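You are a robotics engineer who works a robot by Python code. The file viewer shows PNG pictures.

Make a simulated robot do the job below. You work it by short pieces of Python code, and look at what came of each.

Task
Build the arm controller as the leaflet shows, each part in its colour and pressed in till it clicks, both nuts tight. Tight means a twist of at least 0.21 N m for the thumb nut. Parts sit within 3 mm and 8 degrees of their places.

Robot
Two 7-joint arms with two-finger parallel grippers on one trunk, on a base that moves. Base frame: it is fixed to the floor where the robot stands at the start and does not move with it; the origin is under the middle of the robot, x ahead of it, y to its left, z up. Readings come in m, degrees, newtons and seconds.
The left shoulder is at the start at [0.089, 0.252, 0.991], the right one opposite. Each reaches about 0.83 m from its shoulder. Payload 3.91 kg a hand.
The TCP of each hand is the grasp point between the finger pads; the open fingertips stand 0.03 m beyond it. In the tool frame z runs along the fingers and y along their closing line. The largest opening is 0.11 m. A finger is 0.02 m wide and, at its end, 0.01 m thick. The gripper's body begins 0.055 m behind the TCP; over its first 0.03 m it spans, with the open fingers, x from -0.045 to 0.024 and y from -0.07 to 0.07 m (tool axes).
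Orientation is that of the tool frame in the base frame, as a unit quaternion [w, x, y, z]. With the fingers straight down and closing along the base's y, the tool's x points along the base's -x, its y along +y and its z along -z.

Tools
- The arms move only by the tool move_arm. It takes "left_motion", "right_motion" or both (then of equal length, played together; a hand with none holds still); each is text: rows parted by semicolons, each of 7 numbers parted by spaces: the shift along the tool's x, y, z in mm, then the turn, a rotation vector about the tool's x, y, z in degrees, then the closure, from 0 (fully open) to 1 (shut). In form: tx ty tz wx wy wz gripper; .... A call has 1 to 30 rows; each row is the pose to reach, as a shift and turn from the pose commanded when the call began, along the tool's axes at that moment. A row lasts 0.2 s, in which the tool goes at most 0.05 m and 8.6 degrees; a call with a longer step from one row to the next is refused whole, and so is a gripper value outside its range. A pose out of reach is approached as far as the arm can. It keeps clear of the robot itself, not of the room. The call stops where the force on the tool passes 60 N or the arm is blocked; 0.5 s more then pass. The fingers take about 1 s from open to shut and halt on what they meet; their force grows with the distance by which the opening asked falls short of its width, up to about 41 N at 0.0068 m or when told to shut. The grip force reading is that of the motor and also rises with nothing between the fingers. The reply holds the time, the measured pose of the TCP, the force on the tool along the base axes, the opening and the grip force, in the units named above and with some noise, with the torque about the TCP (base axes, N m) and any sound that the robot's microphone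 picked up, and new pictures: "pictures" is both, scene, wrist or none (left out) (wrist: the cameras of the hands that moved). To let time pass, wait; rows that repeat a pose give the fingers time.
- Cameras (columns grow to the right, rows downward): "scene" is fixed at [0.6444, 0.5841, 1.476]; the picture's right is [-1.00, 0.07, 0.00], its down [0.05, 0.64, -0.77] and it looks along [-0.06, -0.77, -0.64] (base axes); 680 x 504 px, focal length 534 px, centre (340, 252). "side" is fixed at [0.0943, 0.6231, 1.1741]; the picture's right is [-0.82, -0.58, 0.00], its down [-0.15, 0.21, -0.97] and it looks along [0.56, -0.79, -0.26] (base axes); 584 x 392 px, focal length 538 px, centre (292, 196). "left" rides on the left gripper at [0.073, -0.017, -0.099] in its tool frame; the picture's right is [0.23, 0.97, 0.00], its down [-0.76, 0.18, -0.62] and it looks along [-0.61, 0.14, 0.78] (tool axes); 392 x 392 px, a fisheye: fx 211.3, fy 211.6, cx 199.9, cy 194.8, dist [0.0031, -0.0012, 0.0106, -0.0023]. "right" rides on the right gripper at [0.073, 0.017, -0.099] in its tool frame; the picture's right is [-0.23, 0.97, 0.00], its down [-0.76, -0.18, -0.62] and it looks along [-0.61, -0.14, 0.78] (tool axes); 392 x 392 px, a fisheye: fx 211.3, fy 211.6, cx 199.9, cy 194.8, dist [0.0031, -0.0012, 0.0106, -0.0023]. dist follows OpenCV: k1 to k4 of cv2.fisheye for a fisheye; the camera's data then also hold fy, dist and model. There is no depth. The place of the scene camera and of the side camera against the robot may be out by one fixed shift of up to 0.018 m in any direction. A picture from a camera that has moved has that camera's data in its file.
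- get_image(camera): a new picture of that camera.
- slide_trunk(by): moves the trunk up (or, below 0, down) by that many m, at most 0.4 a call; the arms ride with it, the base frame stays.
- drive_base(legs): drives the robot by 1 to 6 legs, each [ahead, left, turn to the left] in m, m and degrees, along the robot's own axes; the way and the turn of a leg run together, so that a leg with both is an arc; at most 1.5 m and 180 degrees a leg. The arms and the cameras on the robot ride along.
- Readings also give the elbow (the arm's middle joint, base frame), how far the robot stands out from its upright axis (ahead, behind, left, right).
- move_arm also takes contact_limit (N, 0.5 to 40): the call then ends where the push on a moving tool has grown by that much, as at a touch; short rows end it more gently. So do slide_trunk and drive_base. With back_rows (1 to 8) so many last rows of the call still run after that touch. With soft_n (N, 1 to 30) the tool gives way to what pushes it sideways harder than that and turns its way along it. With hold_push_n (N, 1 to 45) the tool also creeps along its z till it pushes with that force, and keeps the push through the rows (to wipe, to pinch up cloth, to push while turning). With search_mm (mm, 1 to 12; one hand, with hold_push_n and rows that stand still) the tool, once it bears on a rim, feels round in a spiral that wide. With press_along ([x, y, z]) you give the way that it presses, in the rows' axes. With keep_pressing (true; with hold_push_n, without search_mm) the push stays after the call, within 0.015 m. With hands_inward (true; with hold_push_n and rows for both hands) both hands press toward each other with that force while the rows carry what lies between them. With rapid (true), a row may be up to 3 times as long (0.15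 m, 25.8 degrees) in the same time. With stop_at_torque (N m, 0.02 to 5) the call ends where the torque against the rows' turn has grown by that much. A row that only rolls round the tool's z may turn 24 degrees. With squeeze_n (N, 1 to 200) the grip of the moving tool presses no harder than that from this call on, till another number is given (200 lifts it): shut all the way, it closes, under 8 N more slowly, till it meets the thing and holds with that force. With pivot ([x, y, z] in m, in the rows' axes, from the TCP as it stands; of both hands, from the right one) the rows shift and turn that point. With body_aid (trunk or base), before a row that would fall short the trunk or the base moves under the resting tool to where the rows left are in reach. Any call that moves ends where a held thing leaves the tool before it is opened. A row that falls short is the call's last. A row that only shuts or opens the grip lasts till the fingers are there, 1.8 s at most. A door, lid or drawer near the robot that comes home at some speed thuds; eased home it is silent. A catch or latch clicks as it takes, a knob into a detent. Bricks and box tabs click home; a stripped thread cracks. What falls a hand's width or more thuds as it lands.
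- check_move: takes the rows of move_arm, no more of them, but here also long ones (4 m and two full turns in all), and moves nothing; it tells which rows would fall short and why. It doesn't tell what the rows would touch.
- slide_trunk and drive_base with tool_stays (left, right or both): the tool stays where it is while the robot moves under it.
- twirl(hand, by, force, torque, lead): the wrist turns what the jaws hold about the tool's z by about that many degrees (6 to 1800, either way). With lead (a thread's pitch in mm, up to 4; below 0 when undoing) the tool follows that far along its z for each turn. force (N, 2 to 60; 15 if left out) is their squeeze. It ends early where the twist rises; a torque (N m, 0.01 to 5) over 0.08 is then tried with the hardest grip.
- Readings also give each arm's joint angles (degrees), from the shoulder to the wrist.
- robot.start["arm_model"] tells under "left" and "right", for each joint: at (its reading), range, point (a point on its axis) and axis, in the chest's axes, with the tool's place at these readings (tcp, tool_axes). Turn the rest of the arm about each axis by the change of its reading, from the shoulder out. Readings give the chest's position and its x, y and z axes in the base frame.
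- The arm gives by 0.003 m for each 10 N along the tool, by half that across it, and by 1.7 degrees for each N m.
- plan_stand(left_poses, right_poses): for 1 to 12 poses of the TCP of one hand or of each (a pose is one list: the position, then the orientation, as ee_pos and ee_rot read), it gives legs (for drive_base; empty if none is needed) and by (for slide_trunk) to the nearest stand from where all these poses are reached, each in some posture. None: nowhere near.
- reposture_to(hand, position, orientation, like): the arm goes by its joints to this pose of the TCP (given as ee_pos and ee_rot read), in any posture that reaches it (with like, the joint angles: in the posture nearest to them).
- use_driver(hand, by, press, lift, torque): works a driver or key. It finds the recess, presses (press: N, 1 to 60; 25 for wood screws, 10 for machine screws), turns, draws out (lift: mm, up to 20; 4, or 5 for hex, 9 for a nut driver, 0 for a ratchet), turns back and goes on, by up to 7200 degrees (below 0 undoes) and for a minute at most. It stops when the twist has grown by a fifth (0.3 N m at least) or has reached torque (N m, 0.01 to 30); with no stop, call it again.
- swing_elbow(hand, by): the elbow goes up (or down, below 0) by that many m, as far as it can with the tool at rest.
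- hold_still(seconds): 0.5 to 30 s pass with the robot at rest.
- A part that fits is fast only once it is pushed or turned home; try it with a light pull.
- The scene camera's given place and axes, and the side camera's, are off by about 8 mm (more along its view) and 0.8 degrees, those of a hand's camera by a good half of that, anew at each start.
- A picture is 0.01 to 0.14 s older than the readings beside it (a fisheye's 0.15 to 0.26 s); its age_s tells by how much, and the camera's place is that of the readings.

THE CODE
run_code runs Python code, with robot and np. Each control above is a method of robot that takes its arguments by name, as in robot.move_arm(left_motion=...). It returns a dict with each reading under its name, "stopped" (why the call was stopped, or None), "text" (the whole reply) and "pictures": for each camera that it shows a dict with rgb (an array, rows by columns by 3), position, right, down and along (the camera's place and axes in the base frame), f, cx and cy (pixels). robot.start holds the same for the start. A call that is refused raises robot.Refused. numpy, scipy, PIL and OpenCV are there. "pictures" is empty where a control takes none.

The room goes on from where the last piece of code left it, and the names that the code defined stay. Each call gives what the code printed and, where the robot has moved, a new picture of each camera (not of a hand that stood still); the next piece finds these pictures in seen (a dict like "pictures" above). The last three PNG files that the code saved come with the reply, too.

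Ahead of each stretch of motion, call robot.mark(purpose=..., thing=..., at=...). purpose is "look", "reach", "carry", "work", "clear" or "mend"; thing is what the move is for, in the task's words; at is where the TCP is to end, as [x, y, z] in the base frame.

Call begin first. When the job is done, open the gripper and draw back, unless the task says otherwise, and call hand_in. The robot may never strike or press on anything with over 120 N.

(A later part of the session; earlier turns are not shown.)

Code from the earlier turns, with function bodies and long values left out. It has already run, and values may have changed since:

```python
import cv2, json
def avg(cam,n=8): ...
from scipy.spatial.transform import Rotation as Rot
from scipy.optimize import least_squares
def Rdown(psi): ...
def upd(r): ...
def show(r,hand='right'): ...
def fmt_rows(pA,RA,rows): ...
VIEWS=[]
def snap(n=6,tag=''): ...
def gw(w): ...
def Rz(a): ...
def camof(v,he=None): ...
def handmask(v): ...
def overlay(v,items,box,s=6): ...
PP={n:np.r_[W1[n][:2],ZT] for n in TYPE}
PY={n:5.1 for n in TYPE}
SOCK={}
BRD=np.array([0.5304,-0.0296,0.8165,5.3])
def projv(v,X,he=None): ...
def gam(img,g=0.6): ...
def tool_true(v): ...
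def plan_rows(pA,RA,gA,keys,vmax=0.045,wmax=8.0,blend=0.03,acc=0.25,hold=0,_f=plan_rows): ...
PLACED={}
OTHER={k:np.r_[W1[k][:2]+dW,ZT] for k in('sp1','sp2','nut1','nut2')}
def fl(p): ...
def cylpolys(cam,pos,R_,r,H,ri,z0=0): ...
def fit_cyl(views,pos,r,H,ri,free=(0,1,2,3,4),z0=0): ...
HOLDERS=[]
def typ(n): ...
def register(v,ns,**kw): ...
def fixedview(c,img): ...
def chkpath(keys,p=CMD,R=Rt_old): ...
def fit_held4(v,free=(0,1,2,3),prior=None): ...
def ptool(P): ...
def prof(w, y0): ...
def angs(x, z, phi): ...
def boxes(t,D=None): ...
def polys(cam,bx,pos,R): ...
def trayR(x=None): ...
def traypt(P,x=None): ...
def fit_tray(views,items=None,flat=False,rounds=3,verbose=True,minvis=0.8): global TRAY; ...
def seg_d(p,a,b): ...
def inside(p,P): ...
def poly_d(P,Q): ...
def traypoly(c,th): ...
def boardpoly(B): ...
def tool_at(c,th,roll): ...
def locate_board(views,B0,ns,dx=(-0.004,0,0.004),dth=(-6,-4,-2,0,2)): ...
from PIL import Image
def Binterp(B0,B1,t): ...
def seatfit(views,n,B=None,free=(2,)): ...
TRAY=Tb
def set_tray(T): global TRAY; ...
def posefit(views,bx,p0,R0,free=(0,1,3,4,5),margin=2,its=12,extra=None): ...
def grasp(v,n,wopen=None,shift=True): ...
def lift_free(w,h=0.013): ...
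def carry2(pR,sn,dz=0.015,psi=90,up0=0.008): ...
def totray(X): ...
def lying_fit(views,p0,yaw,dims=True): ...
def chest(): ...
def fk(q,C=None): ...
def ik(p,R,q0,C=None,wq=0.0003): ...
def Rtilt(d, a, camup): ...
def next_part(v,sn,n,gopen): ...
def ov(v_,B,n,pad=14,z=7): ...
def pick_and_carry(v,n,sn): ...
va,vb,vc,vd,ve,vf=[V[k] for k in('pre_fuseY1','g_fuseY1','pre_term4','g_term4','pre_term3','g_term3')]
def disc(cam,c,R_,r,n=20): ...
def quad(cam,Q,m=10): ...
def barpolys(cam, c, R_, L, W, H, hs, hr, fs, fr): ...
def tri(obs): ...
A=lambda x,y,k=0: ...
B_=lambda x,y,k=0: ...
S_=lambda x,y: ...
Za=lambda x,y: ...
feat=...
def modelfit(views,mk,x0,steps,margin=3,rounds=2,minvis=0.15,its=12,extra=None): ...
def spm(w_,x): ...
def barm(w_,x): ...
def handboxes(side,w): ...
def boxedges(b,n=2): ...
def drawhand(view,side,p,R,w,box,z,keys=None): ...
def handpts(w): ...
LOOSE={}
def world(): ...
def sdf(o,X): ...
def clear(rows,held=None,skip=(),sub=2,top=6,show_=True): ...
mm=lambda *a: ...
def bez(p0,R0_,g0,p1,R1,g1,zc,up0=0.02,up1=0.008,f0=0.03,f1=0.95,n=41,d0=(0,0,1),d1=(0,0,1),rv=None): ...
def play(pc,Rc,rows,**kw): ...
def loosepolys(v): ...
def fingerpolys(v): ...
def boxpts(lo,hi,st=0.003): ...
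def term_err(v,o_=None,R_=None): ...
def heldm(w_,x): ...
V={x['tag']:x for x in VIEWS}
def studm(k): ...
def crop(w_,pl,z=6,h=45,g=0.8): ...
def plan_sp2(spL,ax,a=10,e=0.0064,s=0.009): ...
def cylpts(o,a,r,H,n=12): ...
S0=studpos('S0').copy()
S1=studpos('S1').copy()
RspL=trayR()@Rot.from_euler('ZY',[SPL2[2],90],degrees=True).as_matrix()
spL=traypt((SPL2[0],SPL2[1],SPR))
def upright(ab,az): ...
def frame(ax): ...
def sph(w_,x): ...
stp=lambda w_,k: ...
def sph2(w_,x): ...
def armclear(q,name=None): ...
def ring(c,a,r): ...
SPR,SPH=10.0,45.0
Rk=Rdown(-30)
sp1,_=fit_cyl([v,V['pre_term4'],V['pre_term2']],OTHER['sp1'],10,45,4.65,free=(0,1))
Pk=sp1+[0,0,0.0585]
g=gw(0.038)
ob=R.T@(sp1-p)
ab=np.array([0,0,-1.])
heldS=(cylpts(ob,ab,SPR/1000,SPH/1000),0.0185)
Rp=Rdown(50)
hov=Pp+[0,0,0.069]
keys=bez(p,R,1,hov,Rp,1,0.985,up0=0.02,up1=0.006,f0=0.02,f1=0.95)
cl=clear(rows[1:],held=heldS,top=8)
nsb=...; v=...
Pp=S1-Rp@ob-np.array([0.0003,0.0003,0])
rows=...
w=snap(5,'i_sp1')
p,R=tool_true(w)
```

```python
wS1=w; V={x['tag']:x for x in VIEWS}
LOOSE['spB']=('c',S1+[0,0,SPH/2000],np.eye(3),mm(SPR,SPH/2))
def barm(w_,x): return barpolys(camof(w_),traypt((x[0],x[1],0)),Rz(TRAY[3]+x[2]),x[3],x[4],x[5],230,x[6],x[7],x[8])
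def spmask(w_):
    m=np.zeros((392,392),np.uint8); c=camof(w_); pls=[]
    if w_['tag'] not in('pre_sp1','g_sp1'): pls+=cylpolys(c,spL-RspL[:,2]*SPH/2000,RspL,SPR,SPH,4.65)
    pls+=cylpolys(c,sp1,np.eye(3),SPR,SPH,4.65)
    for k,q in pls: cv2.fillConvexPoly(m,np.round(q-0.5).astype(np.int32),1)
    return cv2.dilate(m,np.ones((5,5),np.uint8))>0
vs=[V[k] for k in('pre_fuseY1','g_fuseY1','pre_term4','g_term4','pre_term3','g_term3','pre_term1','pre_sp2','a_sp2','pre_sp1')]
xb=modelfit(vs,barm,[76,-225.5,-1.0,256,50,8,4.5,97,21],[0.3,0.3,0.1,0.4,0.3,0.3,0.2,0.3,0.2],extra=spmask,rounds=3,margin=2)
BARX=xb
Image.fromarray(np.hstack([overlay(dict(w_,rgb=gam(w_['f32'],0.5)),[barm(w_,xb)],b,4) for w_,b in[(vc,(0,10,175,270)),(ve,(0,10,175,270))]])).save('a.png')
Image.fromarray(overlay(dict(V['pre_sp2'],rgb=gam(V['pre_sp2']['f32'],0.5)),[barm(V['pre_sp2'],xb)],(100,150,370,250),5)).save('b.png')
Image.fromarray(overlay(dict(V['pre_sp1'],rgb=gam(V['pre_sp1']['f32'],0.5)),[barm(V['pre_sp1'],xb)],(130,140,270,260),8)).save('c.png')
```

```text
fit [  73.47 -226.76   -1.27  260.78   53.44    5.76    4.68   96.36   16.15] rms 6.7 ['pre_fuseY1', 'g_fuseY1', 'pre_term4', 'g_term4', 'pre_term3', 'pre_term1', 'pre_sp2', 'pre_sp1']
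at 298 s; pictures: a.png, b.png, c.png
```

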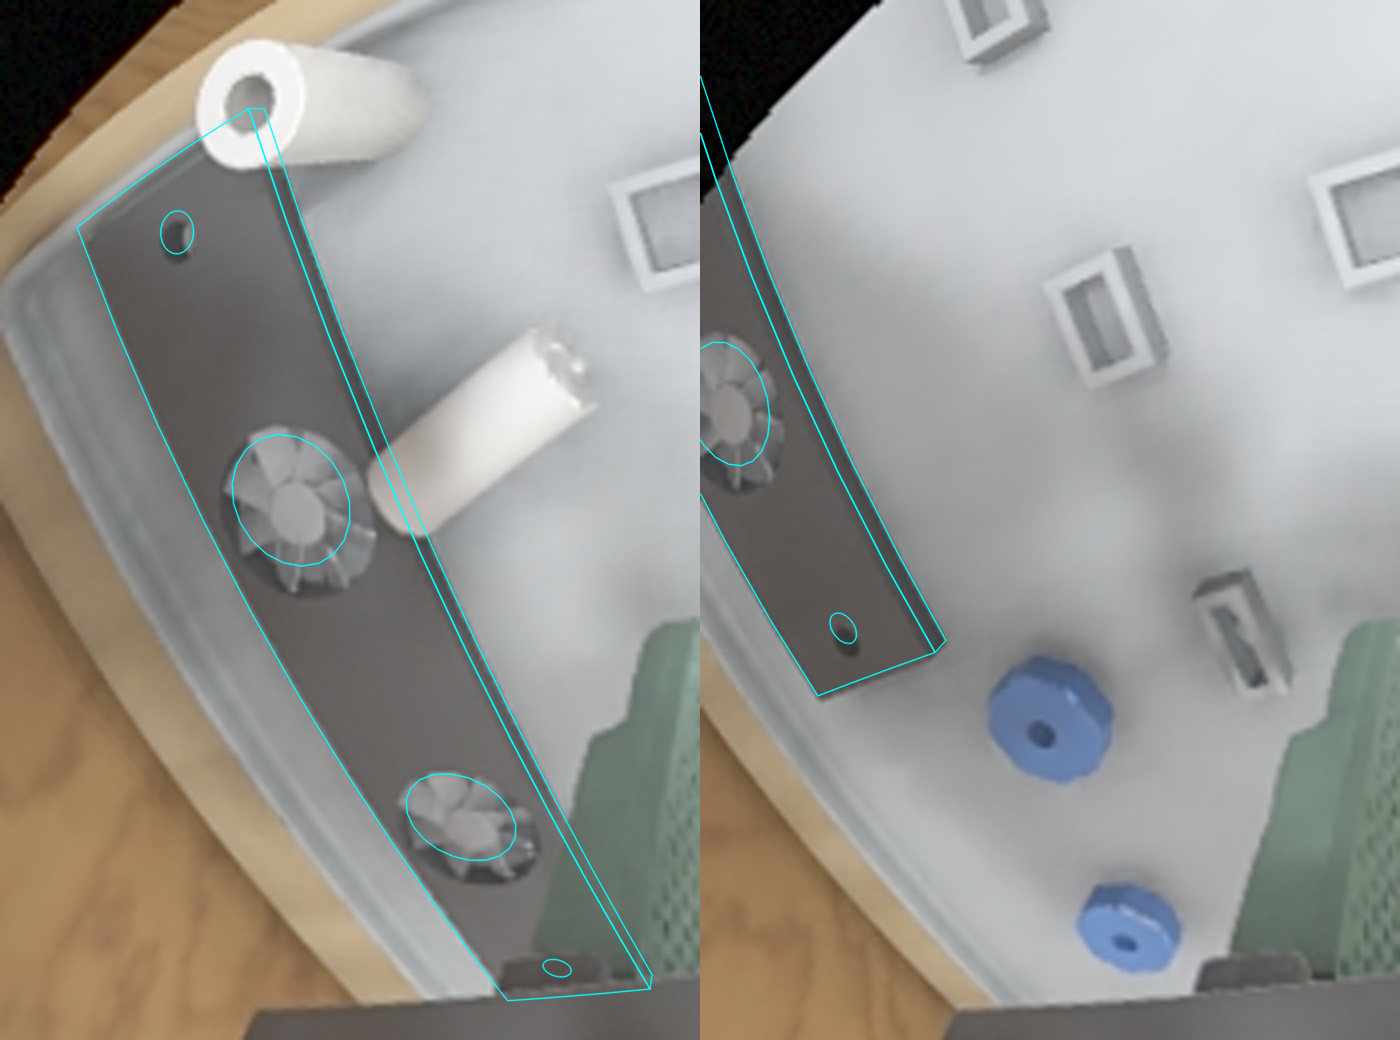

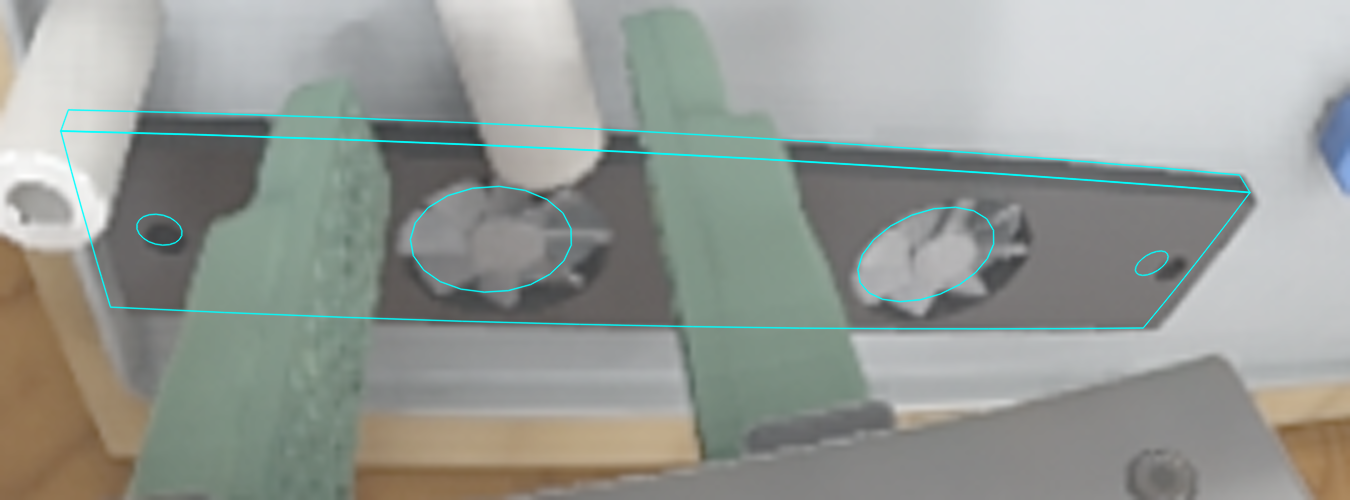

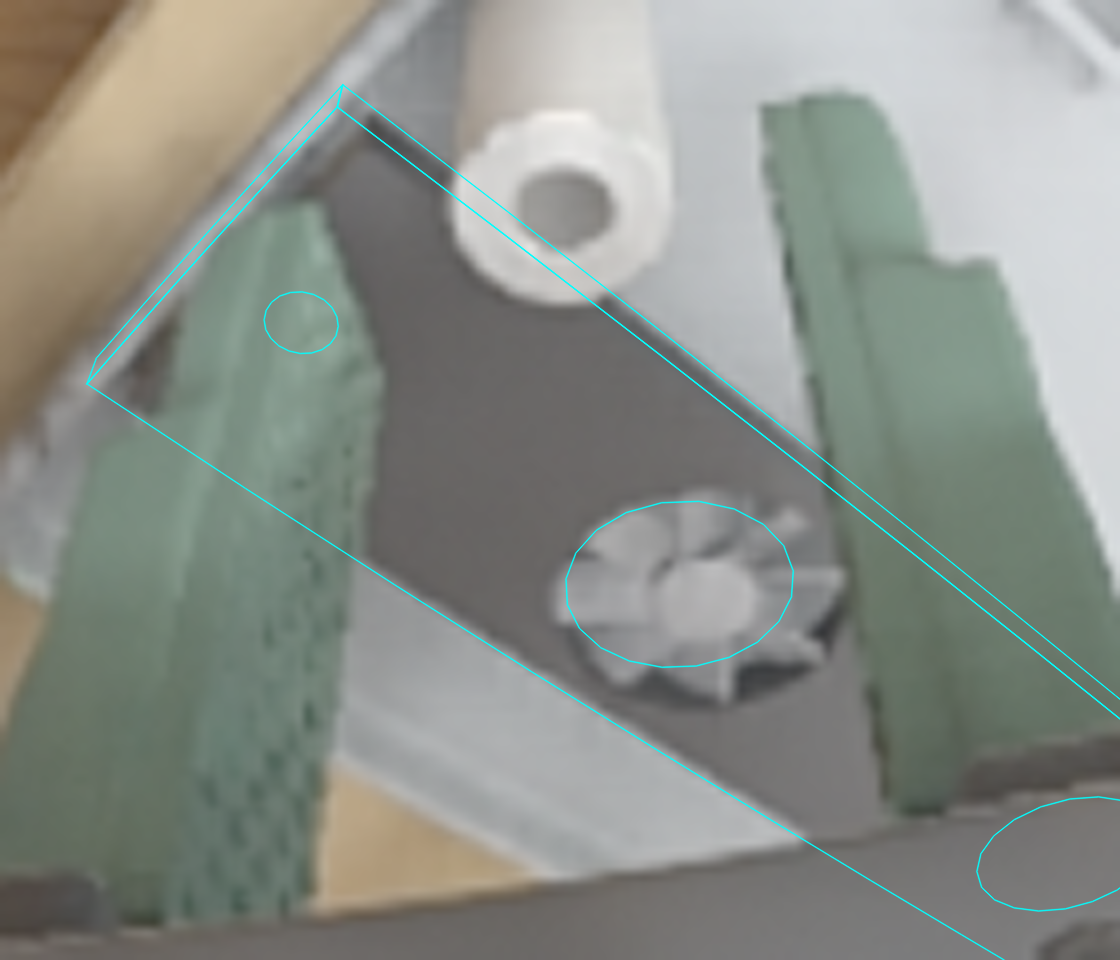

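```python
def barm(w_,x): return [a for a in barpolys(camof(w_),traypt((x[0],x[1],0)),Rz(TRAY[3]+x[2]),x[3],x[4],x[5],230,x[6],97,21) if a[0][0]!='fan']
def barmask(w_):
    m=spmask(w_).astype(np.uint8)
    for k,q in barpolys(camof(w_),traypt((77,-226.5,0)),Rz(TRAY[3]-1.2),256,52,6.5,230,4.5,97,22):
        if k[0]=='fan': cv2.fillConvexPoly(m,np.round(q-0.5).astype(np.int32),1)
    return m>0
xb=modelfit(vs,barm,[76.8,-226,-1.2,256,52,7,4.5],[0.3,0.3,0.1,0.4,0.3,0.3,0.2],extra=barmask,rounds=3,margin=2)
Zb=lambda x,y:np.array([x/5+100,y/5+150])
for k,o in {'hole_near':feat['hole_near']+[(V['pre_sp2'],Zb(163,236))],'hole_far':feat['hole_far'][:2]+[(V['pre_sp2'],Zb(1171,268))]}.items():
    X,e=tri(o); print(k,totray(X).round(1),'res %.2f'%e)
BARX=xb
Image.fromarray(np.hstack([overlay(dict(w_,rgb=gam(w_['f32'],0.5)),[barm(w_,xb)],b,4) for w_,b in[(vc,(0,10,175,270)),(ve,(0,10,175,270))]])).save('a.png')
Image.fromarray(overlay(dict(V['pre_sp2'],rgb=gam(V['pre_sp2']['f32'],0.5)),[barm(V['pre_sp2'],xb)],(100,150,370,250),5)).save('b.png')
Image.fromarray(overlay(dict(V['pre_sp1'],rgb=gam(V['pre_sp1']['f32'],0.5)),[barm(V['pre_sp1'],xb)],(130,140,270,260),8)).save('c.png')
```

```text
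fit [  76.31 -225.26   -1.21  257.18   50.39    8.51    4.54] rms 5.6 ['pre_fuseY1', 'g_fuseY1', 'pre_term4', 'g_term4', 'pre_term3', 'pre_term1', 'pre_sp2', 'pre_sp1']
hole_near [ -39.  -222.7    8.9] res 0.95
hole_far [ 191.3 -226.7    9.4] res 0.14
at 298 s; pictures: a.png, b.png, c.png
```

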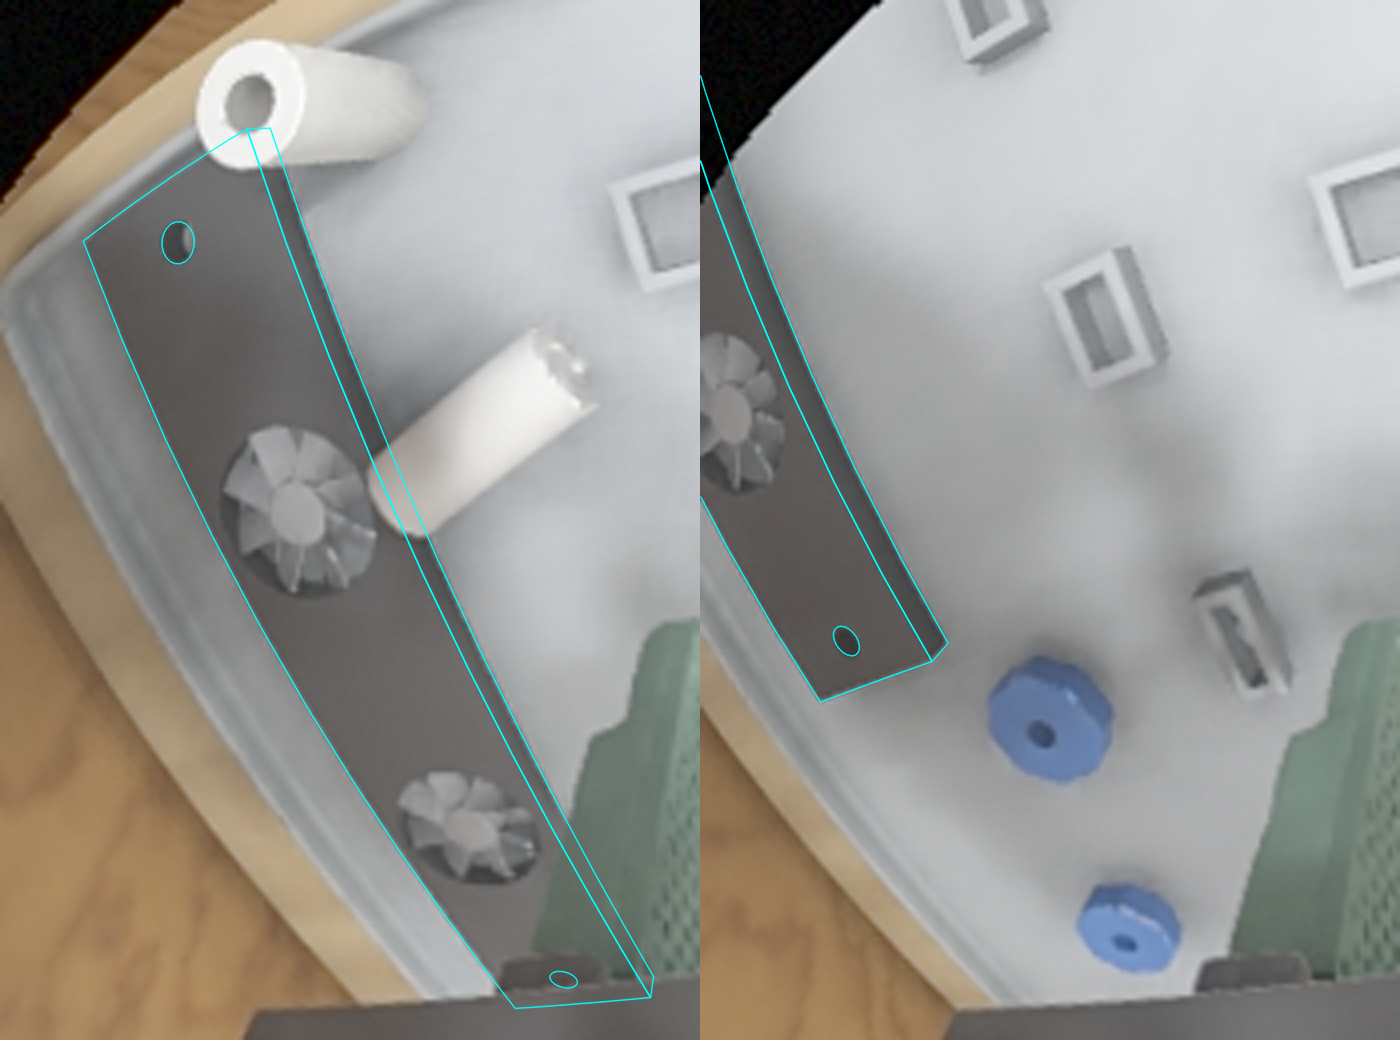

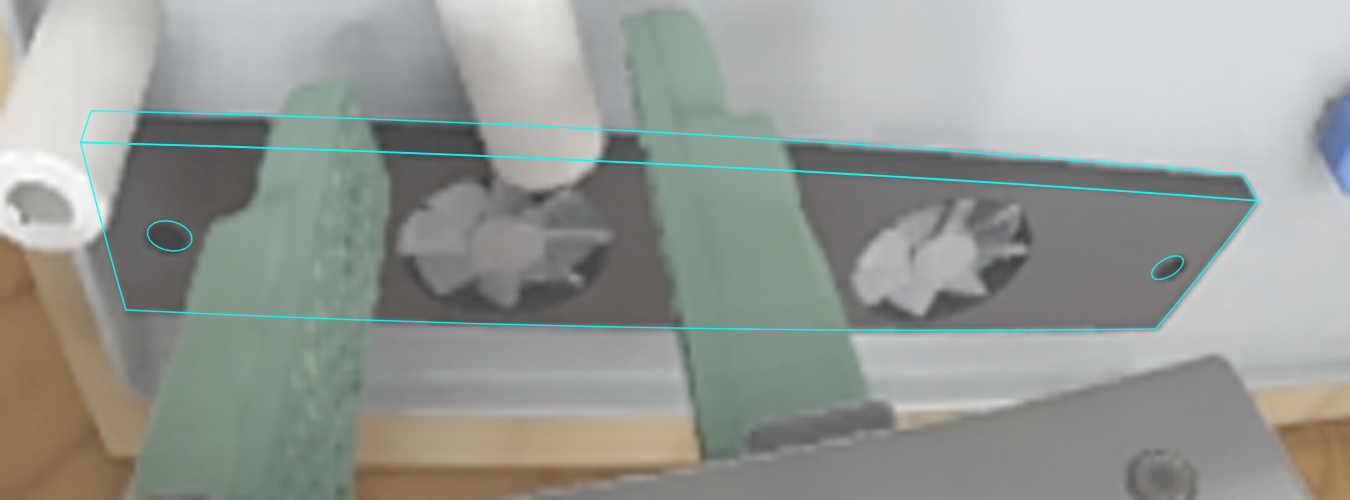

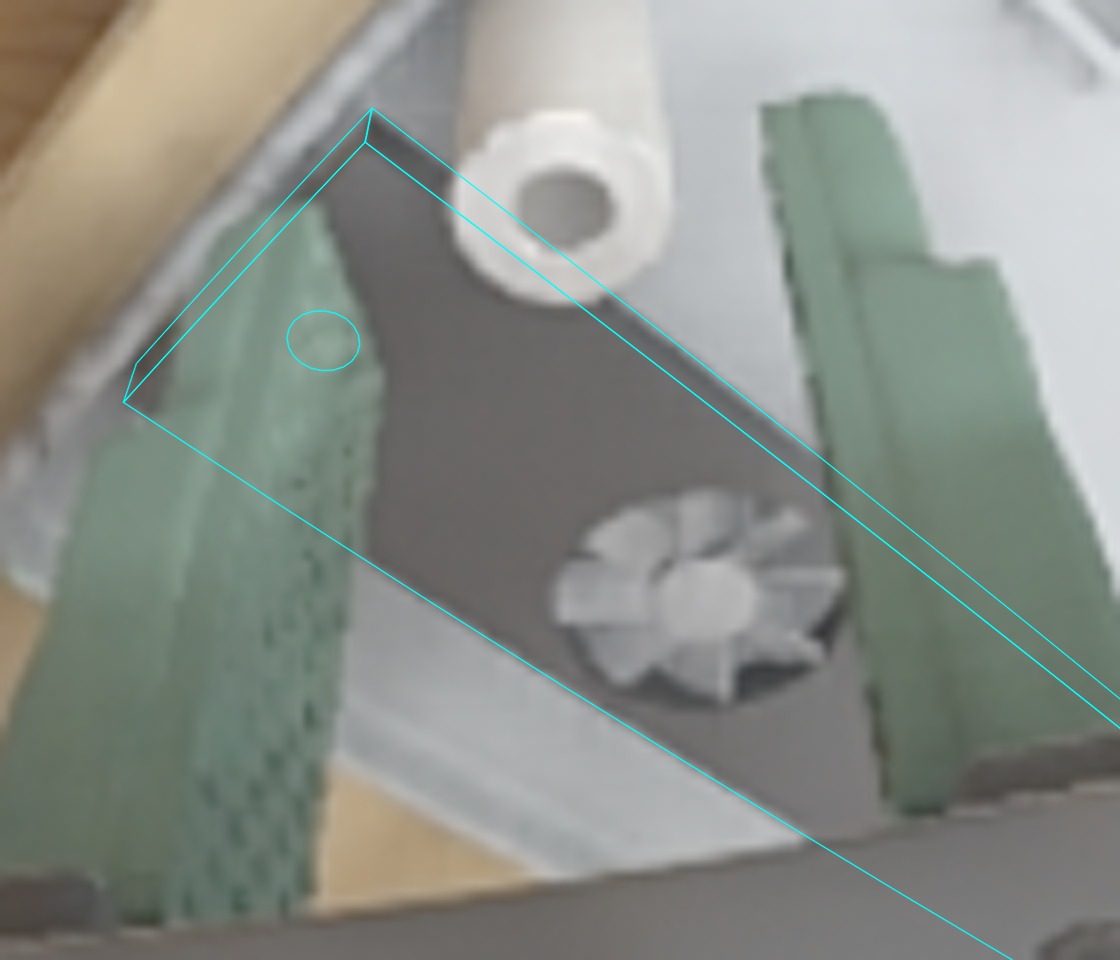

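```python
BARc=traypt((xb[0],xb[1],0)); BARyaw=TRAY[3]+xb[2]; BL,BW,BH=257.2,50.3,8.3
LOOSE['bar']=('b',BARc+[0,0,BH/2000],Rz(BARyaw),mm(BL/2,BW/2,BH/2))
p,R=tool_true(wS1); go=gw(0.032); Rk=Rdown(BARyaw); Pk=BARc+[0,0,0.0315+0.0012]; hov=Pk+[0,0,0.021]
keys=bez(p,R,go,hov,Rk,gw(0.064),0.96,up0=0.04,up1=0.012,f0=0.02,f1=0.92)
rows=[(p,R,go)]*2+plan_rows(p,R,go,keys,blend=0,hold=2)
cl=clear(rows[2:],top=8)
if cl>0.004:
    robot.mark(purpose='reach',thing='fan bar',at=fl(Pk))
    r=play(p,R,rows)
    v=snap(6,'pre_bar')
    register(v,HOLDERS,sp=0.003,sr=0.2,rounds=3,store=False); p,R=tool_true(v); print((p-hov)*1000,np.degrees(Rot.from_matrix(R@Rk.T).as_rotvec()))
    Image.fromarray(overlay(dict(v,rgb=gam(v['f32'],0.6)),[polys(camof(v),boxes(typ(k)),PP[k],Rz(PY[k])) for k in HOLDERS]+[barm(v,BARX)],(0,0,392,280),3.5)).save('a.png')
```

```text
clear: tip+-spB 5.2@0 | tip--spB 6.8@0 | tip--D3 7.6@0 | tip+-S1 9.0@1.5 | fin+-S1 11.9@0 | fin+-spB 12.9@0 | fin--spB 13.6@0 | tip--S1 13.6@0
23 rows: every row is in reach
t 303.3 stop None p [ 0.5742 -0.5438  0.8569] yaw 3.32 tilt [-0.11 -0.  ] F [0.2, -0.9, -0.3] M [0.02, 0.01, 0.0] w 0.0634 gf 0.0
   q [107.6, 86.7, -81.8, 93.6, 88.9, -84.9, 7.6] elb [0.2648, -0.5718, 1.0775] chest [0.1614, 0.0032, 1.0926]
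   >> right joints allow a turn about the tool's z of: [160.0, -180.0]
   >> stops so far: 1
reg pre_bar d [-0.2  2.1  0.4] [-0.09  0.13 -0.18] H_fuseY1(0.1,-0.3) H_term1(-0.2,-0.0) H_term4(-0.2,0.1) H_rel1(-0.1,0.0) H_rel2(0.1,0.0) H_pur1(0.1,0.0) H_pur2(0.1,0.0)
[-4.8334 -1.5254  1.4763] [-0.1173 -0.0864 -0.3919]
at 303 s; pictures: scene, right, side, a.png
```

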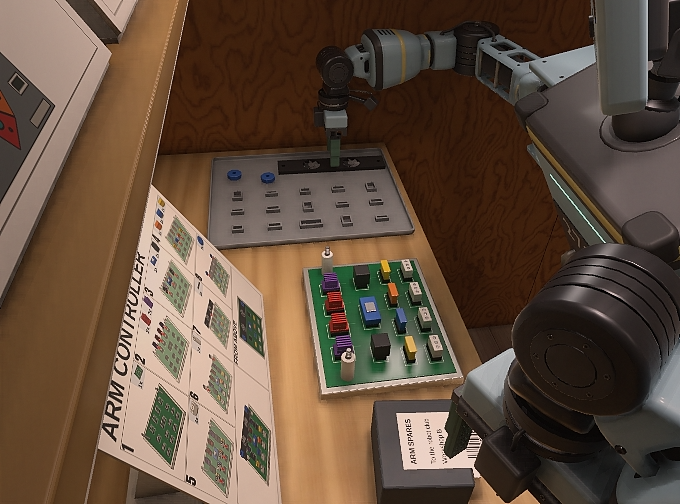

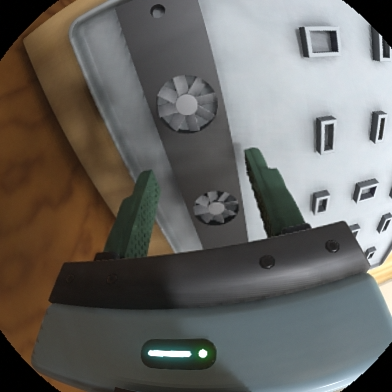

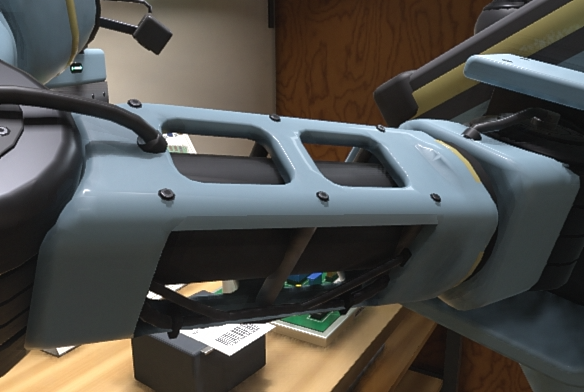

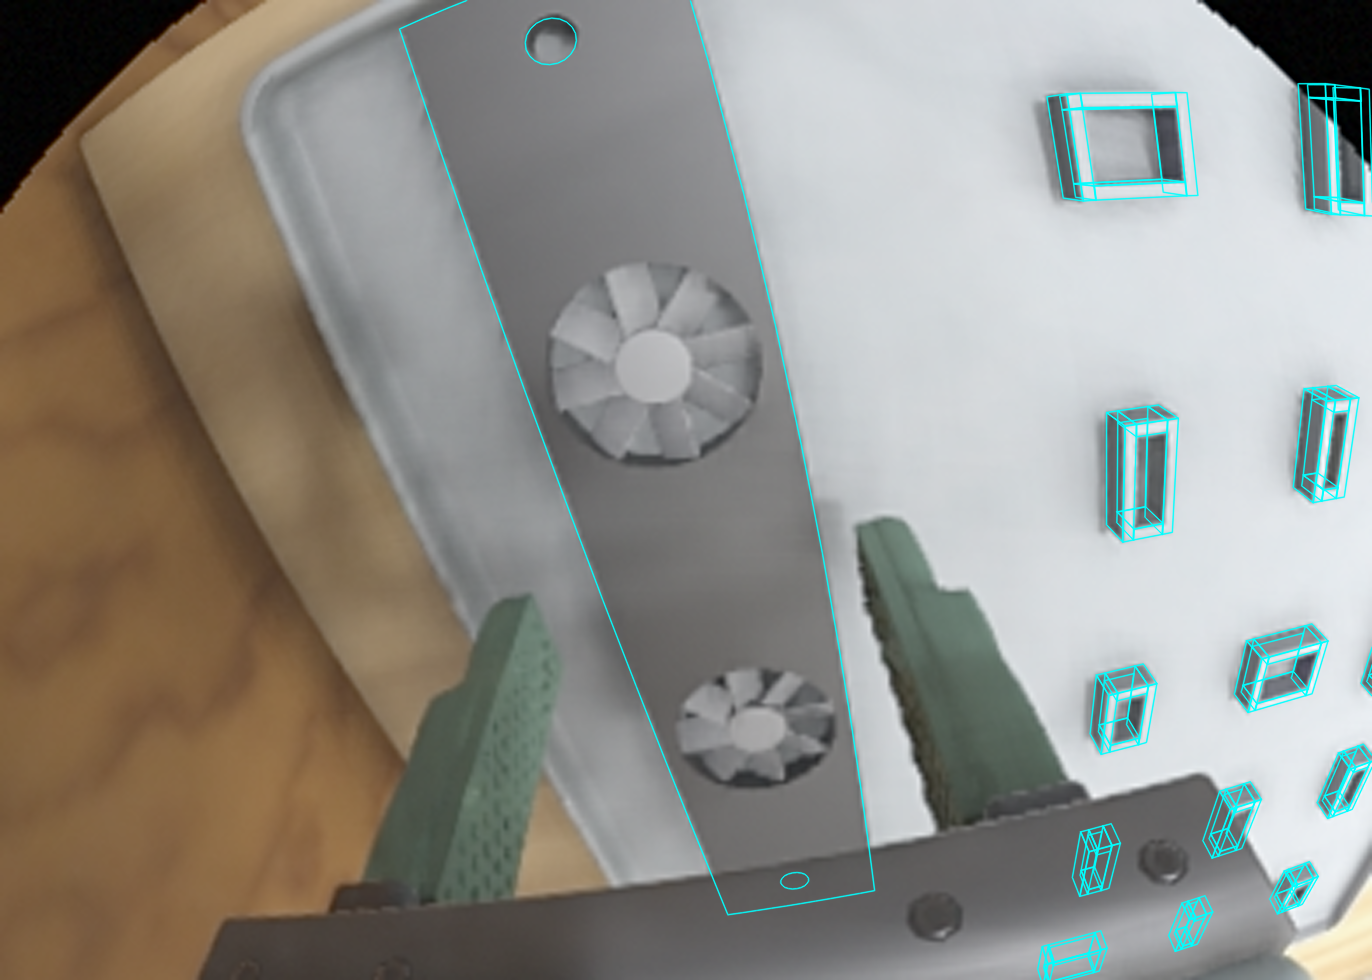

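```python
p,R=tool_true(v); g=gw(0.064)
Pk=BARc+Rz(BARyaw)@[-0.018,0,0.0315+0.0012]
robot.mark(purpose='reach',thing='fan bar',at=fl(Pk))
rows=[(p+(Pk-p)*[0.6,0.7,0.25],Rk,g)]+[(Pk+[0,0,z],Rk,g) for z in(0.011,0.006,0.002,0.0005,0.0005)]
r=play(p,R,rows,contact_limit=5)
w=snap(4,'a_bar'); register(w,HOLDERS,sp=0.003,sr=0.2,rounds=2,store=False,init=v['dpose']); p,R=tool_true(w); e=(p-Pk)*1000; print(e,np.degrees(Rot.from_matrix(R@Rk.T).as_rotvec()))
if r['stopped'] is None and np.abs(e).max()<3:
    tg=np.r_[p[0],Pk[1:]]
    rows=([(tg,Rk,g)] if np.abs(e[1:]).max()>0.6 else [])+[(tg,Rk,1)]
    r=play(p,R,rows)
    w=snap(6,'g_bar'); register(w,HOLDERS,sp=0.003,sr=0.2,rounds=2,store=False,init=v['dpose']); p,R=tool_true(w); print((p-Pk)*1000,np.degrees(Rot.from_matrix(R@Rk.T).as_rotvec()))
    Image.fromarray(overlay(dict(w,rgb=gam(w['f32'],0.6)),[barm(w,BARX)],(60,0,330,260),4.5)).save('a.png')
```

```text
6 rows: every row is in reach
t 305.0 stop None p [ 0.5607 -0.5433  0.8352] yaw 3.78 tilt [0. 0.] F [0.6, 1.3, 0.9] M [0.0, -0.01, 0.01] w 0.0634 gf 0.0
   q [104.9, 88.6, -83.2, 96.1, 88.5, -80.7, 7.8] elb [0.2567, -0.5761, 1.0769] chest [0.1615, 0.0032, 1.0926]
   >> right joints allow a turn about the tool's z of: [160.0, -180.0]
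   >> stops so far: 1
reg a_bar d [0.7 1.6 1.1] [-0.04  0.06 -0.13] H_fuseY1(0.0,-0.2) H_term1(-0.1,0.0) H_term4(-0.1,0.1) H_pur1(0.1,0.0) H_pur2(0.1,0.0)
[0.0828 0.5369 1.095 ] [-0.0431 -0.0828  0.1288]
2 rows: every row is in reach
t 306.2 stop None p [ 0.5602 -0.5445  0.8347] yaw 3.78 tilt [ 0.   -0.11] F [0.0, 0.3, -0.4] M [0.04, -0.05, -0.03] w 0.049 gf 41.1
   q [104.8, 88.5, -83.1, 96.0, 88.5, -80.6, 7.8] elb [0.2567, -0.5761, 1.0769] chest [0.1615, 0.0032, 1.0926]
   >> right joints allow a turn about the tool's z of: [160.0, -180.0]
   >> stops so far: 1
reg g_bar d [ 0.   0.5 -0.3] [-0.02  0.04 -0.12] H_fuseY1(0.0,-0.2) H_term1(-0.1,0.1) H_term4(-0.1,0.0) H_pur1(0.1,0.0) H_pur2(0.1,0.0)
[ 0.4564  0.2666 -0.6405] [-0.1056 -0.1104  0.1344]
at 306 s; pictures: scene, right, side, a.png
```

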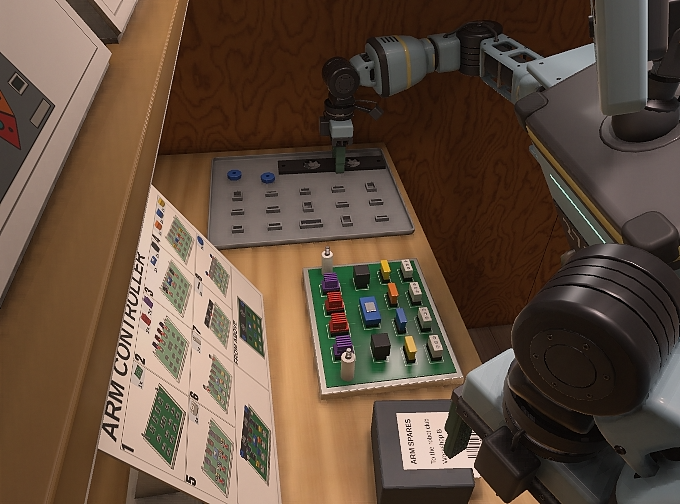

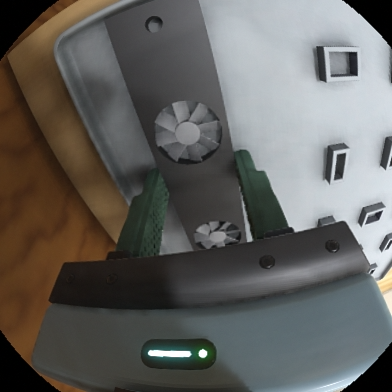

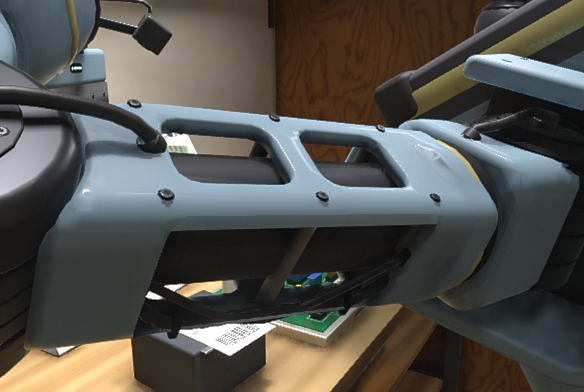

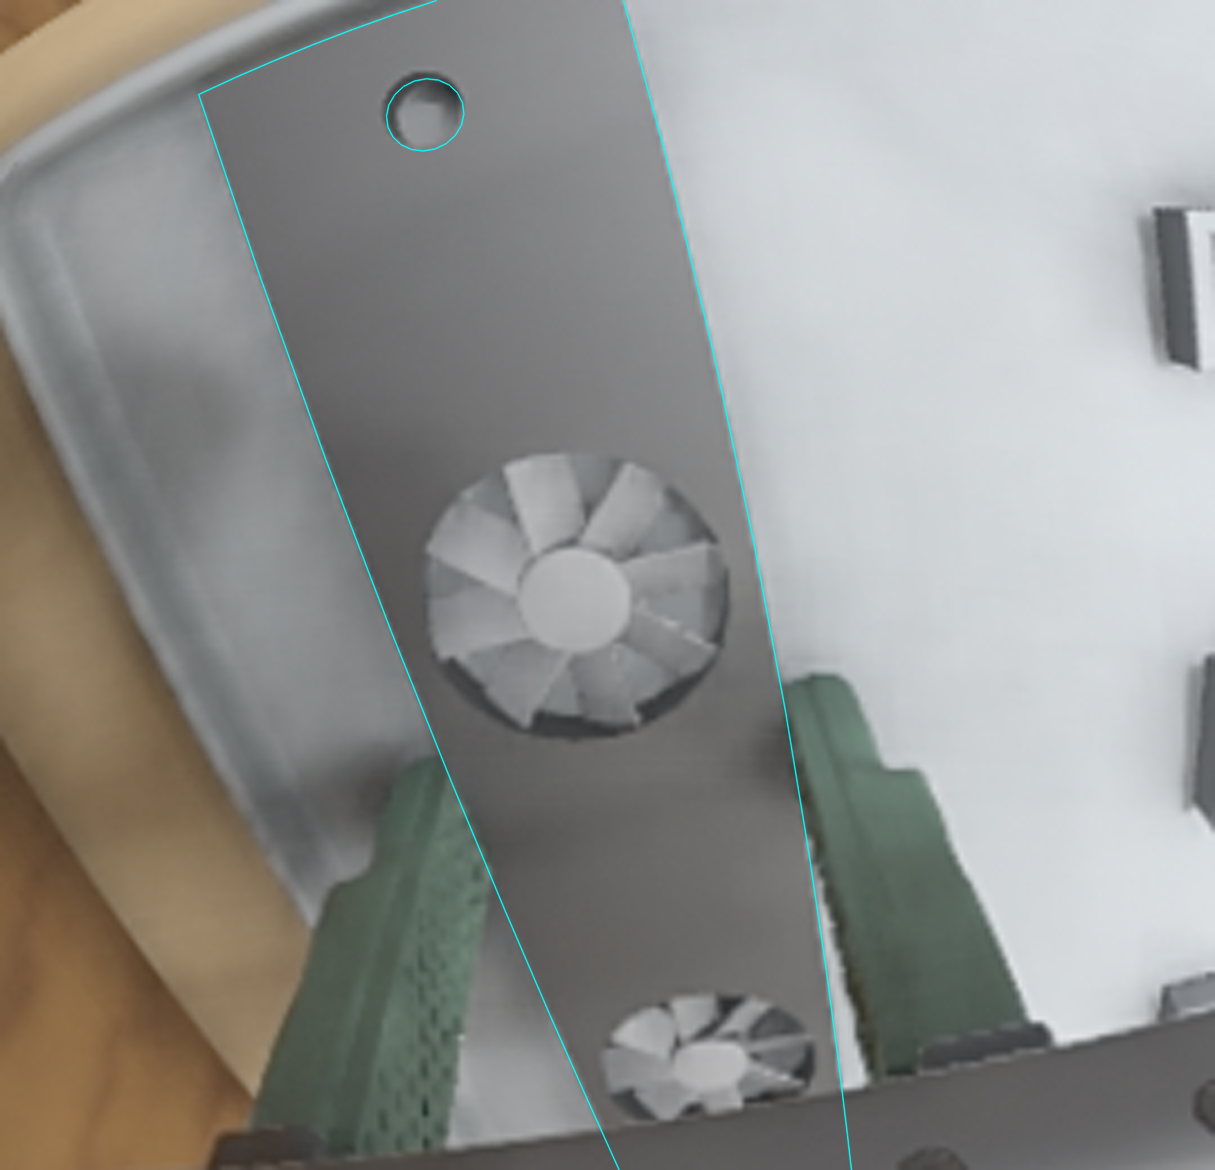

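```python
def fit_bar(w_,o,Rr,free=(0,1,5),views=(),extra=None):
    # bar pose in the world, started from the in-hand guess; x: shift along bar axes (mm), turn about bar axes (deg)
    p,R=tool_true(w_); c=p+R@o; Rb=R@Rr
    def pose(x):
        y=np.zeros(6); y[list(free)]=x; return c+Rb@y[:3]/1000,Rb@Rot.from_rotvec(y[3:],degrees=True).as_matrix()
    mk=lambda u,x:[a for a in barpolys(camof(u),*pose(x),BL,BW,BH,230,4.6,97,21) if a[0][0]!='fan']
    def ex(u):
        m=np.zeros(u['rgb'].shape[:2],np.uint8)
        for k,q in barpolys(camof(u),c,Rb,BL,BW,BH,230,4.6,97,22.5):
            if k[0]=='fan': cv2.fillConvexPoly(m,np.round(q-0.5).astype(np.int32),1)
        return (m>0) if extra is None else (m>0)|extra(u)
    x=modelfit([w_,*views],mk,np.zeros(len(free)),[0.2 if i<3 else 0.08 for i in free],extra=ex,margin=2)
    c2,R2=pose(x); return R.T@(c2-p),R.T@R2
p,R=tool_true(w); oB=R.T@(BARc-p); RB=R.T@Rz(BARyaw)
oB,RB=fit_bar(w,oB,RB); print(oB*1000,Rot.from_matrix(RB@np.diag([-1.,1,-1])).as_rotvec(degrees=True))
LOOSE.pop('bar'); heldB=(boxpts(mm(-BL/2,-BW/2,0),mm(BL/2,BW/2,BH),0.006)@RB.T+oB,0.049)
SM=(S0+S1)/2+[0,0,0.045]
def bar_tool(dz): 
    Rt=Rz(BRD[3]+90)@RB.T; return SM+[0,0,dz]-Rt@oB,Rt
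hov,Rp=bar_tool(0.0163+0.008); p1=p+[0,0,0.013]
keys=bez(p1,R,1,hov,Rp,1,0.945,up0=0.02,up1=0.01,f0=0.05,f1=0.92)
rows=plan_rows(p1,R,1,keys,blend=0,hold=2); cl=clear(rows,held=heldB,top=8)
if cl>0.004:
    robot.mark(purpose='carry',thing='fan bar',at=fl(bar_tool(0)[0]))
    r=upd(robot.move_arm(right_motion=fmt_rows(p,R,[(p+[0,0,z],R,1) for z in(0.003,0.008,0.013)]),contact_limit=5,pictures='none')); show(r)
    w2=snap(3,'l_bar'); register(w2,HOLDERS,sp=0.003,sr=0.2,rounds=2,store=False,init=w['dpose'])
    o2,R2=fit_bar(w2,oB,RB,free=(0,1,2,4,5)); print((o2-oB)*1000)
    Image.fromarray(overlay(dict(w2,rgb=gam(w2['f32'],0.6)),[barm(w,BARX)],(60,0,330,260),4)).save('a.png')
    if r['stopped'] is None and r['right_wrist_force'][2]>-4 and np.abs(o2-oB).max()<0.002:
        r=play(p1,R,rows)
        v=snap(6,'h_bar'); sc=fixedview('scene',avg('scene',10))
```

```text
Traceback (most recent call last):
  File "code150", line 12, in fit_bar
    x=modelfit([w_,*views],mk,np.zeros(len(free)),[0.2 if i<3 else 0.08 for i in free],extra=ex,margin=2)
  File "code122", line 5, in modelfit
    x,e=gn(lambda x,rw:np.concatenate([P.res(mk(w_,x),rw) for w_,P in Ps]),x,steps,its)
        ~~^^^^^^^^^^^^^^^^^^^^^^^^^^^^^^^^^^^^^^^^^^^^^^^^^^^^^^^^^^^^^^^^^^^^^^^^^^^^^
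  File "code21", line 95, in gn
    r=fun(x,True); J=np.array([(fun(x+np.eye(len(x))[i]*steps[i],False)-fun(x-np.eye(len(x))[i]*steps[i],False))/2 for i in range(len(x))]).T
  File "code122", line 5, in <lambda>
    x,e=gn(lambda x,rw:np.concatenate([P.res(mk(w_,x),rw) for w_,P in Ps]),x,steps,its)
                       ~~~~~~~~~~~~~~^^^^^^^^^^^^^^^^^^^^^^^^^^^^^^^^^^^^^
ValueError: need at least one array to concatenate
at 306 s; pictures: none, as the robot has not moved
```

```python
from scipy.ndimage import map_coordinates, gaussian_filter
def edge_meas(u,X,T,rng=2.5,ming=4,mask=None):
    # X points on edges, T points a little further along the edge; gives picture points and normals
    uv=projv(u,X); t=projv(u,T)-uv; t/=np.linalg.norm(t,axis=1,keepdims=True); n=np.c_[-t[:,1],t[:,0]]
    H,W=u['rgb'].shape[:2]; s=np.arange(-rng-1,rng+1.01,0.125); prof=0
    for a in(-1.5,-0.75,0,0.75,1.5):
        Q=uv[:,None,:]+n[:,None,:]*s[None,:,None]+t[:,None,:]*a-0.5
        prof=prof+np.stack([map_coordinates(u['f32'][...,c],[Q[...,1],Q[...,0]],order=1,mode='nearest') for c in range(3)],-1)/5
    G=np.linalg.norm(prof[:,8:]-prof[:,:-8],axis=2); sg=s[4:-4]; k=G.argmax(1); gm=G.max(1)
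    wt=np.clip(G-0.5*gm[:,None],0,None)*(np.abs(sg[None]-sg[k][:,None])<1.3); off=(wt*sg).sum(1)/np.maximum(wt.sum(1),1e-6)
    ok=(gm>ming)&(k>2)&(k<len(sg)-3)&(uv[:,0]>4)&(uv[:,1]>4)&(uv[:,0]<W-4)&(uv[:,1]<H-4)
    if 'fixedcam' not in u:
        if 'hm' not in u: u['hm']=handmask(u)
        mk_=u['hm'] if mask is None else u['hm']|mask
    else: mk_=np.zeros((H,W),bool) if mask is None else mask
    ij=np.clip(uv.astype(int),0,[W-1,H-1]); ok&=~cv2.dilate(mk_.astype(np.uint8),np.ones((5,5),np.uint8)).astype(bool)[ij[:,1],ij[:,0]]
    return uv+n*off[:,None],n,ok
def bar_edges(W=BW,L=BL,hr=4.6):
    X=[];T=[];K=[]
    for s in(-1,1):
        for x in np.arange(-L/2+4,L/2-3,4): X.append((x,s*W/2,BH));T.append((x+1,s*W/2,BH));K.append('side%+d'%s)
        for y in np.linspace(-20,20,11): X.append((s*L/2,y,BH));T.append((s*L/2,y+1,BH));K.append('end%+d'%s)
        for a in np.linspace(0,2*np.pi,20,endpoint=False): X.append((s*115+hr*np.cos(a),hr*np.sin(a),BH));T.append((s*115+hr*np.cos(a)-np.sin(a),hr*np.sin(a)+np.cos(a),BH));K.append('hole%+d'%s)
    return np.array(X)/1000,np.array(T)/1000,np.array(K)
def fit_bar(w_,o,Rr,free=(0,1,5),W0=None,verbose=True,use=('side','end','hole')):
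    p,R=tool_true(w_); c=p+R@o; Rb=R@Rr; x=np.zeros(len(free)+1)
    def pose(x):
        y=np.zeros(6); y[list(free)]=x[:-1]; return c+Rb@y[:3]/1000,Rb@Rot.from_rotvec(y[3:],degrees=True).as_matrix()
    for rd in range(3):
        X,T,K=bar_edges(BW+x[-1]); c2,R2=pose(x); U,n,ok=edge_meas(w_,X@R2.T+c2,T@R2.T+c2,rng=3 if rd==0 else 1.5); ok&=np.array([k[:-2] in use for k in K])
        def f(x):
            c2,R2=pose(x); return ((projv(w_,bar_edges(BW+x[-1])[0]@R2.T+c2)-U)*n).sum(1)[ok]
        s=least_squares(lambda x:np.r_[f(x)/0.2,x[-1]/(0.05 if 2 in free else 1)],x,loss='soft_l1'); x=s.x
    e=f(x)
    if verbose: print('bar',x.round(2),{k:(int((K[ok]==k).sum()),round(float(e[K[ok]==k].mean()),2),round(float(e[K[ok]==k].std()),2)) for k in sorted(set(K[ok].tolist()))})
    c2,R2=pose(x); return R.T@(c2-p),R.T@R2
p,R=tool_true(w); oB=R.T@(BARc-p); RB=R.T@Rz(BARyaw); print(oB*1000,Rot.from_matrix(RB@np.diag([-1.,1,-1])).as_rotvec(degrees=True))
fit_bar(V['pre_sp1'] if False else v,*(lambda p,R:(R.T@(BARc-p),R.T@Rz(BARyaw)))(*tool_true(v)))
oB,RB=fit_bar(w,oB,RB); print(oB*1000,Rot.from_matrix(RB@np.diag([-1.,1,-1])).as_rotvec(degrees=True))
```

```text
[-17.4694  -0.2161  32.0916] [-0.1122  0.1037  0.1344]
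bar [-0.46  0.32 -0.    0.07] {'end-1': (1, -0.37, 0.0), 'hole-1': (17, 0.05, 0.33), 'side+1': (50, 0.0, 0.13), 'side-1': (51, -0.03, 0.21)}
bar [-0.83  0.04  0.07  0.15] {'end-1': (5, -0.58, 0.08), 'hole-1': (19, 0.07, 0.4), 'side+1': (21, -0.01, 0.11), 'side-1': (35, 0.0, 0.08)}
[-16.6436  -0.1721  32.09  ] [-0.1123  0.1036  0.0603]
at 306 s; pictures: none, as the robot has not moved
```

```python
LOOSE.pop('bar',None); heldB=(boxpts(mm(-BL/2,-BW/2,0),mm(BL/2,BW/2,BH),0.006)@RB.T+oB,0.049)
SM=(S0+S1)/2+[0,0,0.045]
def bar_tool(dz): 
    Rt=Rz(BRD[3]+90)@RB.T; return SM+[0,0,dz]-Rt@oB,Rt
hov,Rp=bar_tool(0.0163+0.008); p1=p+[0,0,0.013]
keys=bez(p1,R,1,hov,Rp,1,0.945,up0=0.02,up1=0.01,f0=0.05,f1=0.92)
rows=plan_rows(p1,R,1,keys,blend=0,hold=2); cl=clear(rows,held=heldB,top=8)
if cl>0.004:
    robot.mark(purpose='carry',thing='fan bar',at=fl(bar_tool(0)[0]))
    r=upd(robot.move_arm(right_motion=fmt_rows(p,R,[(p+[0,0,z],R,1) for z in(0.003,0.008,0.013)]),contact_limit=5,pictures='none')); show(r)
    w2=snap(3,'l_bar'); register(w2,HOLDERS,sp=0.003,sr=0.2,rounds=2,store=False,init=w['dpose'])
    o2,R2=fit_bar(w2,oB,RB,free=(0,1,2,4,5)); print((o2-oB)*1000)
    if r['stopped'] is None and r['right_wrist_force'][2]>-4 and np.abs(o2-oB).max()<0.002:
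        r=play(p1,R,rows)
        v=snap(6,'h_bar'); sc=fixedview('scene',avg('scene',10))
        Image.fromarray(overlay(dict(v,rgb=gam(v['f32'],0.6)),[polys(camof(v),boxes(typ(k)),PP[k],Rz(PY[k])) for k in SOCK],(0,0,392,280),3.5)).save('a.png')
```

```text
clear: held-S0 7.3@16 | held-S1 7.3@16 | held-rim1 14.0@0 | held-nut1 21.8@0 | held-tray 23.9@0 | held-spA 24.3@16 | held-spB 24.3@16 | tip+-tray 24.4@0
t 307.3 stop None p [ 0.5616 -0.5424  0.8464] yaw 3.78 tilt [ 0.   -0.11] F [0.0, 0.4, -1.6] M [-0.04, -0.01, 0.0] w 0.049 gf 40.9
   q [105.6, 88.7, -81.8, 96.2, 88.8, -82.8, 7.7] elb [0.2561, -0.5751, 1.0736] chest [0.1616, 0.0032, 1.0926]
   >> right joints allow a turn about the tool's z of: [160.0, -180.0]
   >> stops so far: 1
reg l_bar d [ 0.3  1.  -1. ] [-0.06  0.01 -0.13] H_fuseY1(0.0,-0.4) H_term1(-0.2,0.1) H_term4(-0.2,0.1) H_rel2(0.1,0.0) H_pur1(0.1,0.0) H_pur2(0.1,0.1)
bar [-0.   -0.07  0.01  0.34 -0.09 -0.02] {'end-1': (5, 0.47, 0.4), 'hole-1': (20, 0.01, 0.07), 'side+1': (21, 0.01, 0.09), 'side-1': (35, 0.01, 0.09)}
[ 0.0036 -0.0718 -0.0145]
19 rows: every row is in reach
t 311.2 stop None p [ 0.6004 -0.0473  0.9225] yaw 94.94 tilt [0.06 0.41] F [-0.4, -0.4, -0.7] M [0.0, 0.0, -0.03] w 0.049 gf 40.9
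   q [119.1, 26.0, -83.6, 101.7, 89.7, -95.5, -15.4] elb [0.5138, -0.3434, 1.0783] chest [0.1599, 0.0037, 1.0965]
   >> right joints allow a turn about the tool's z of: [180.0, -150.0]
   >> stops so far: 1
at 311 s; pictures: scene, right, side, a.png
```

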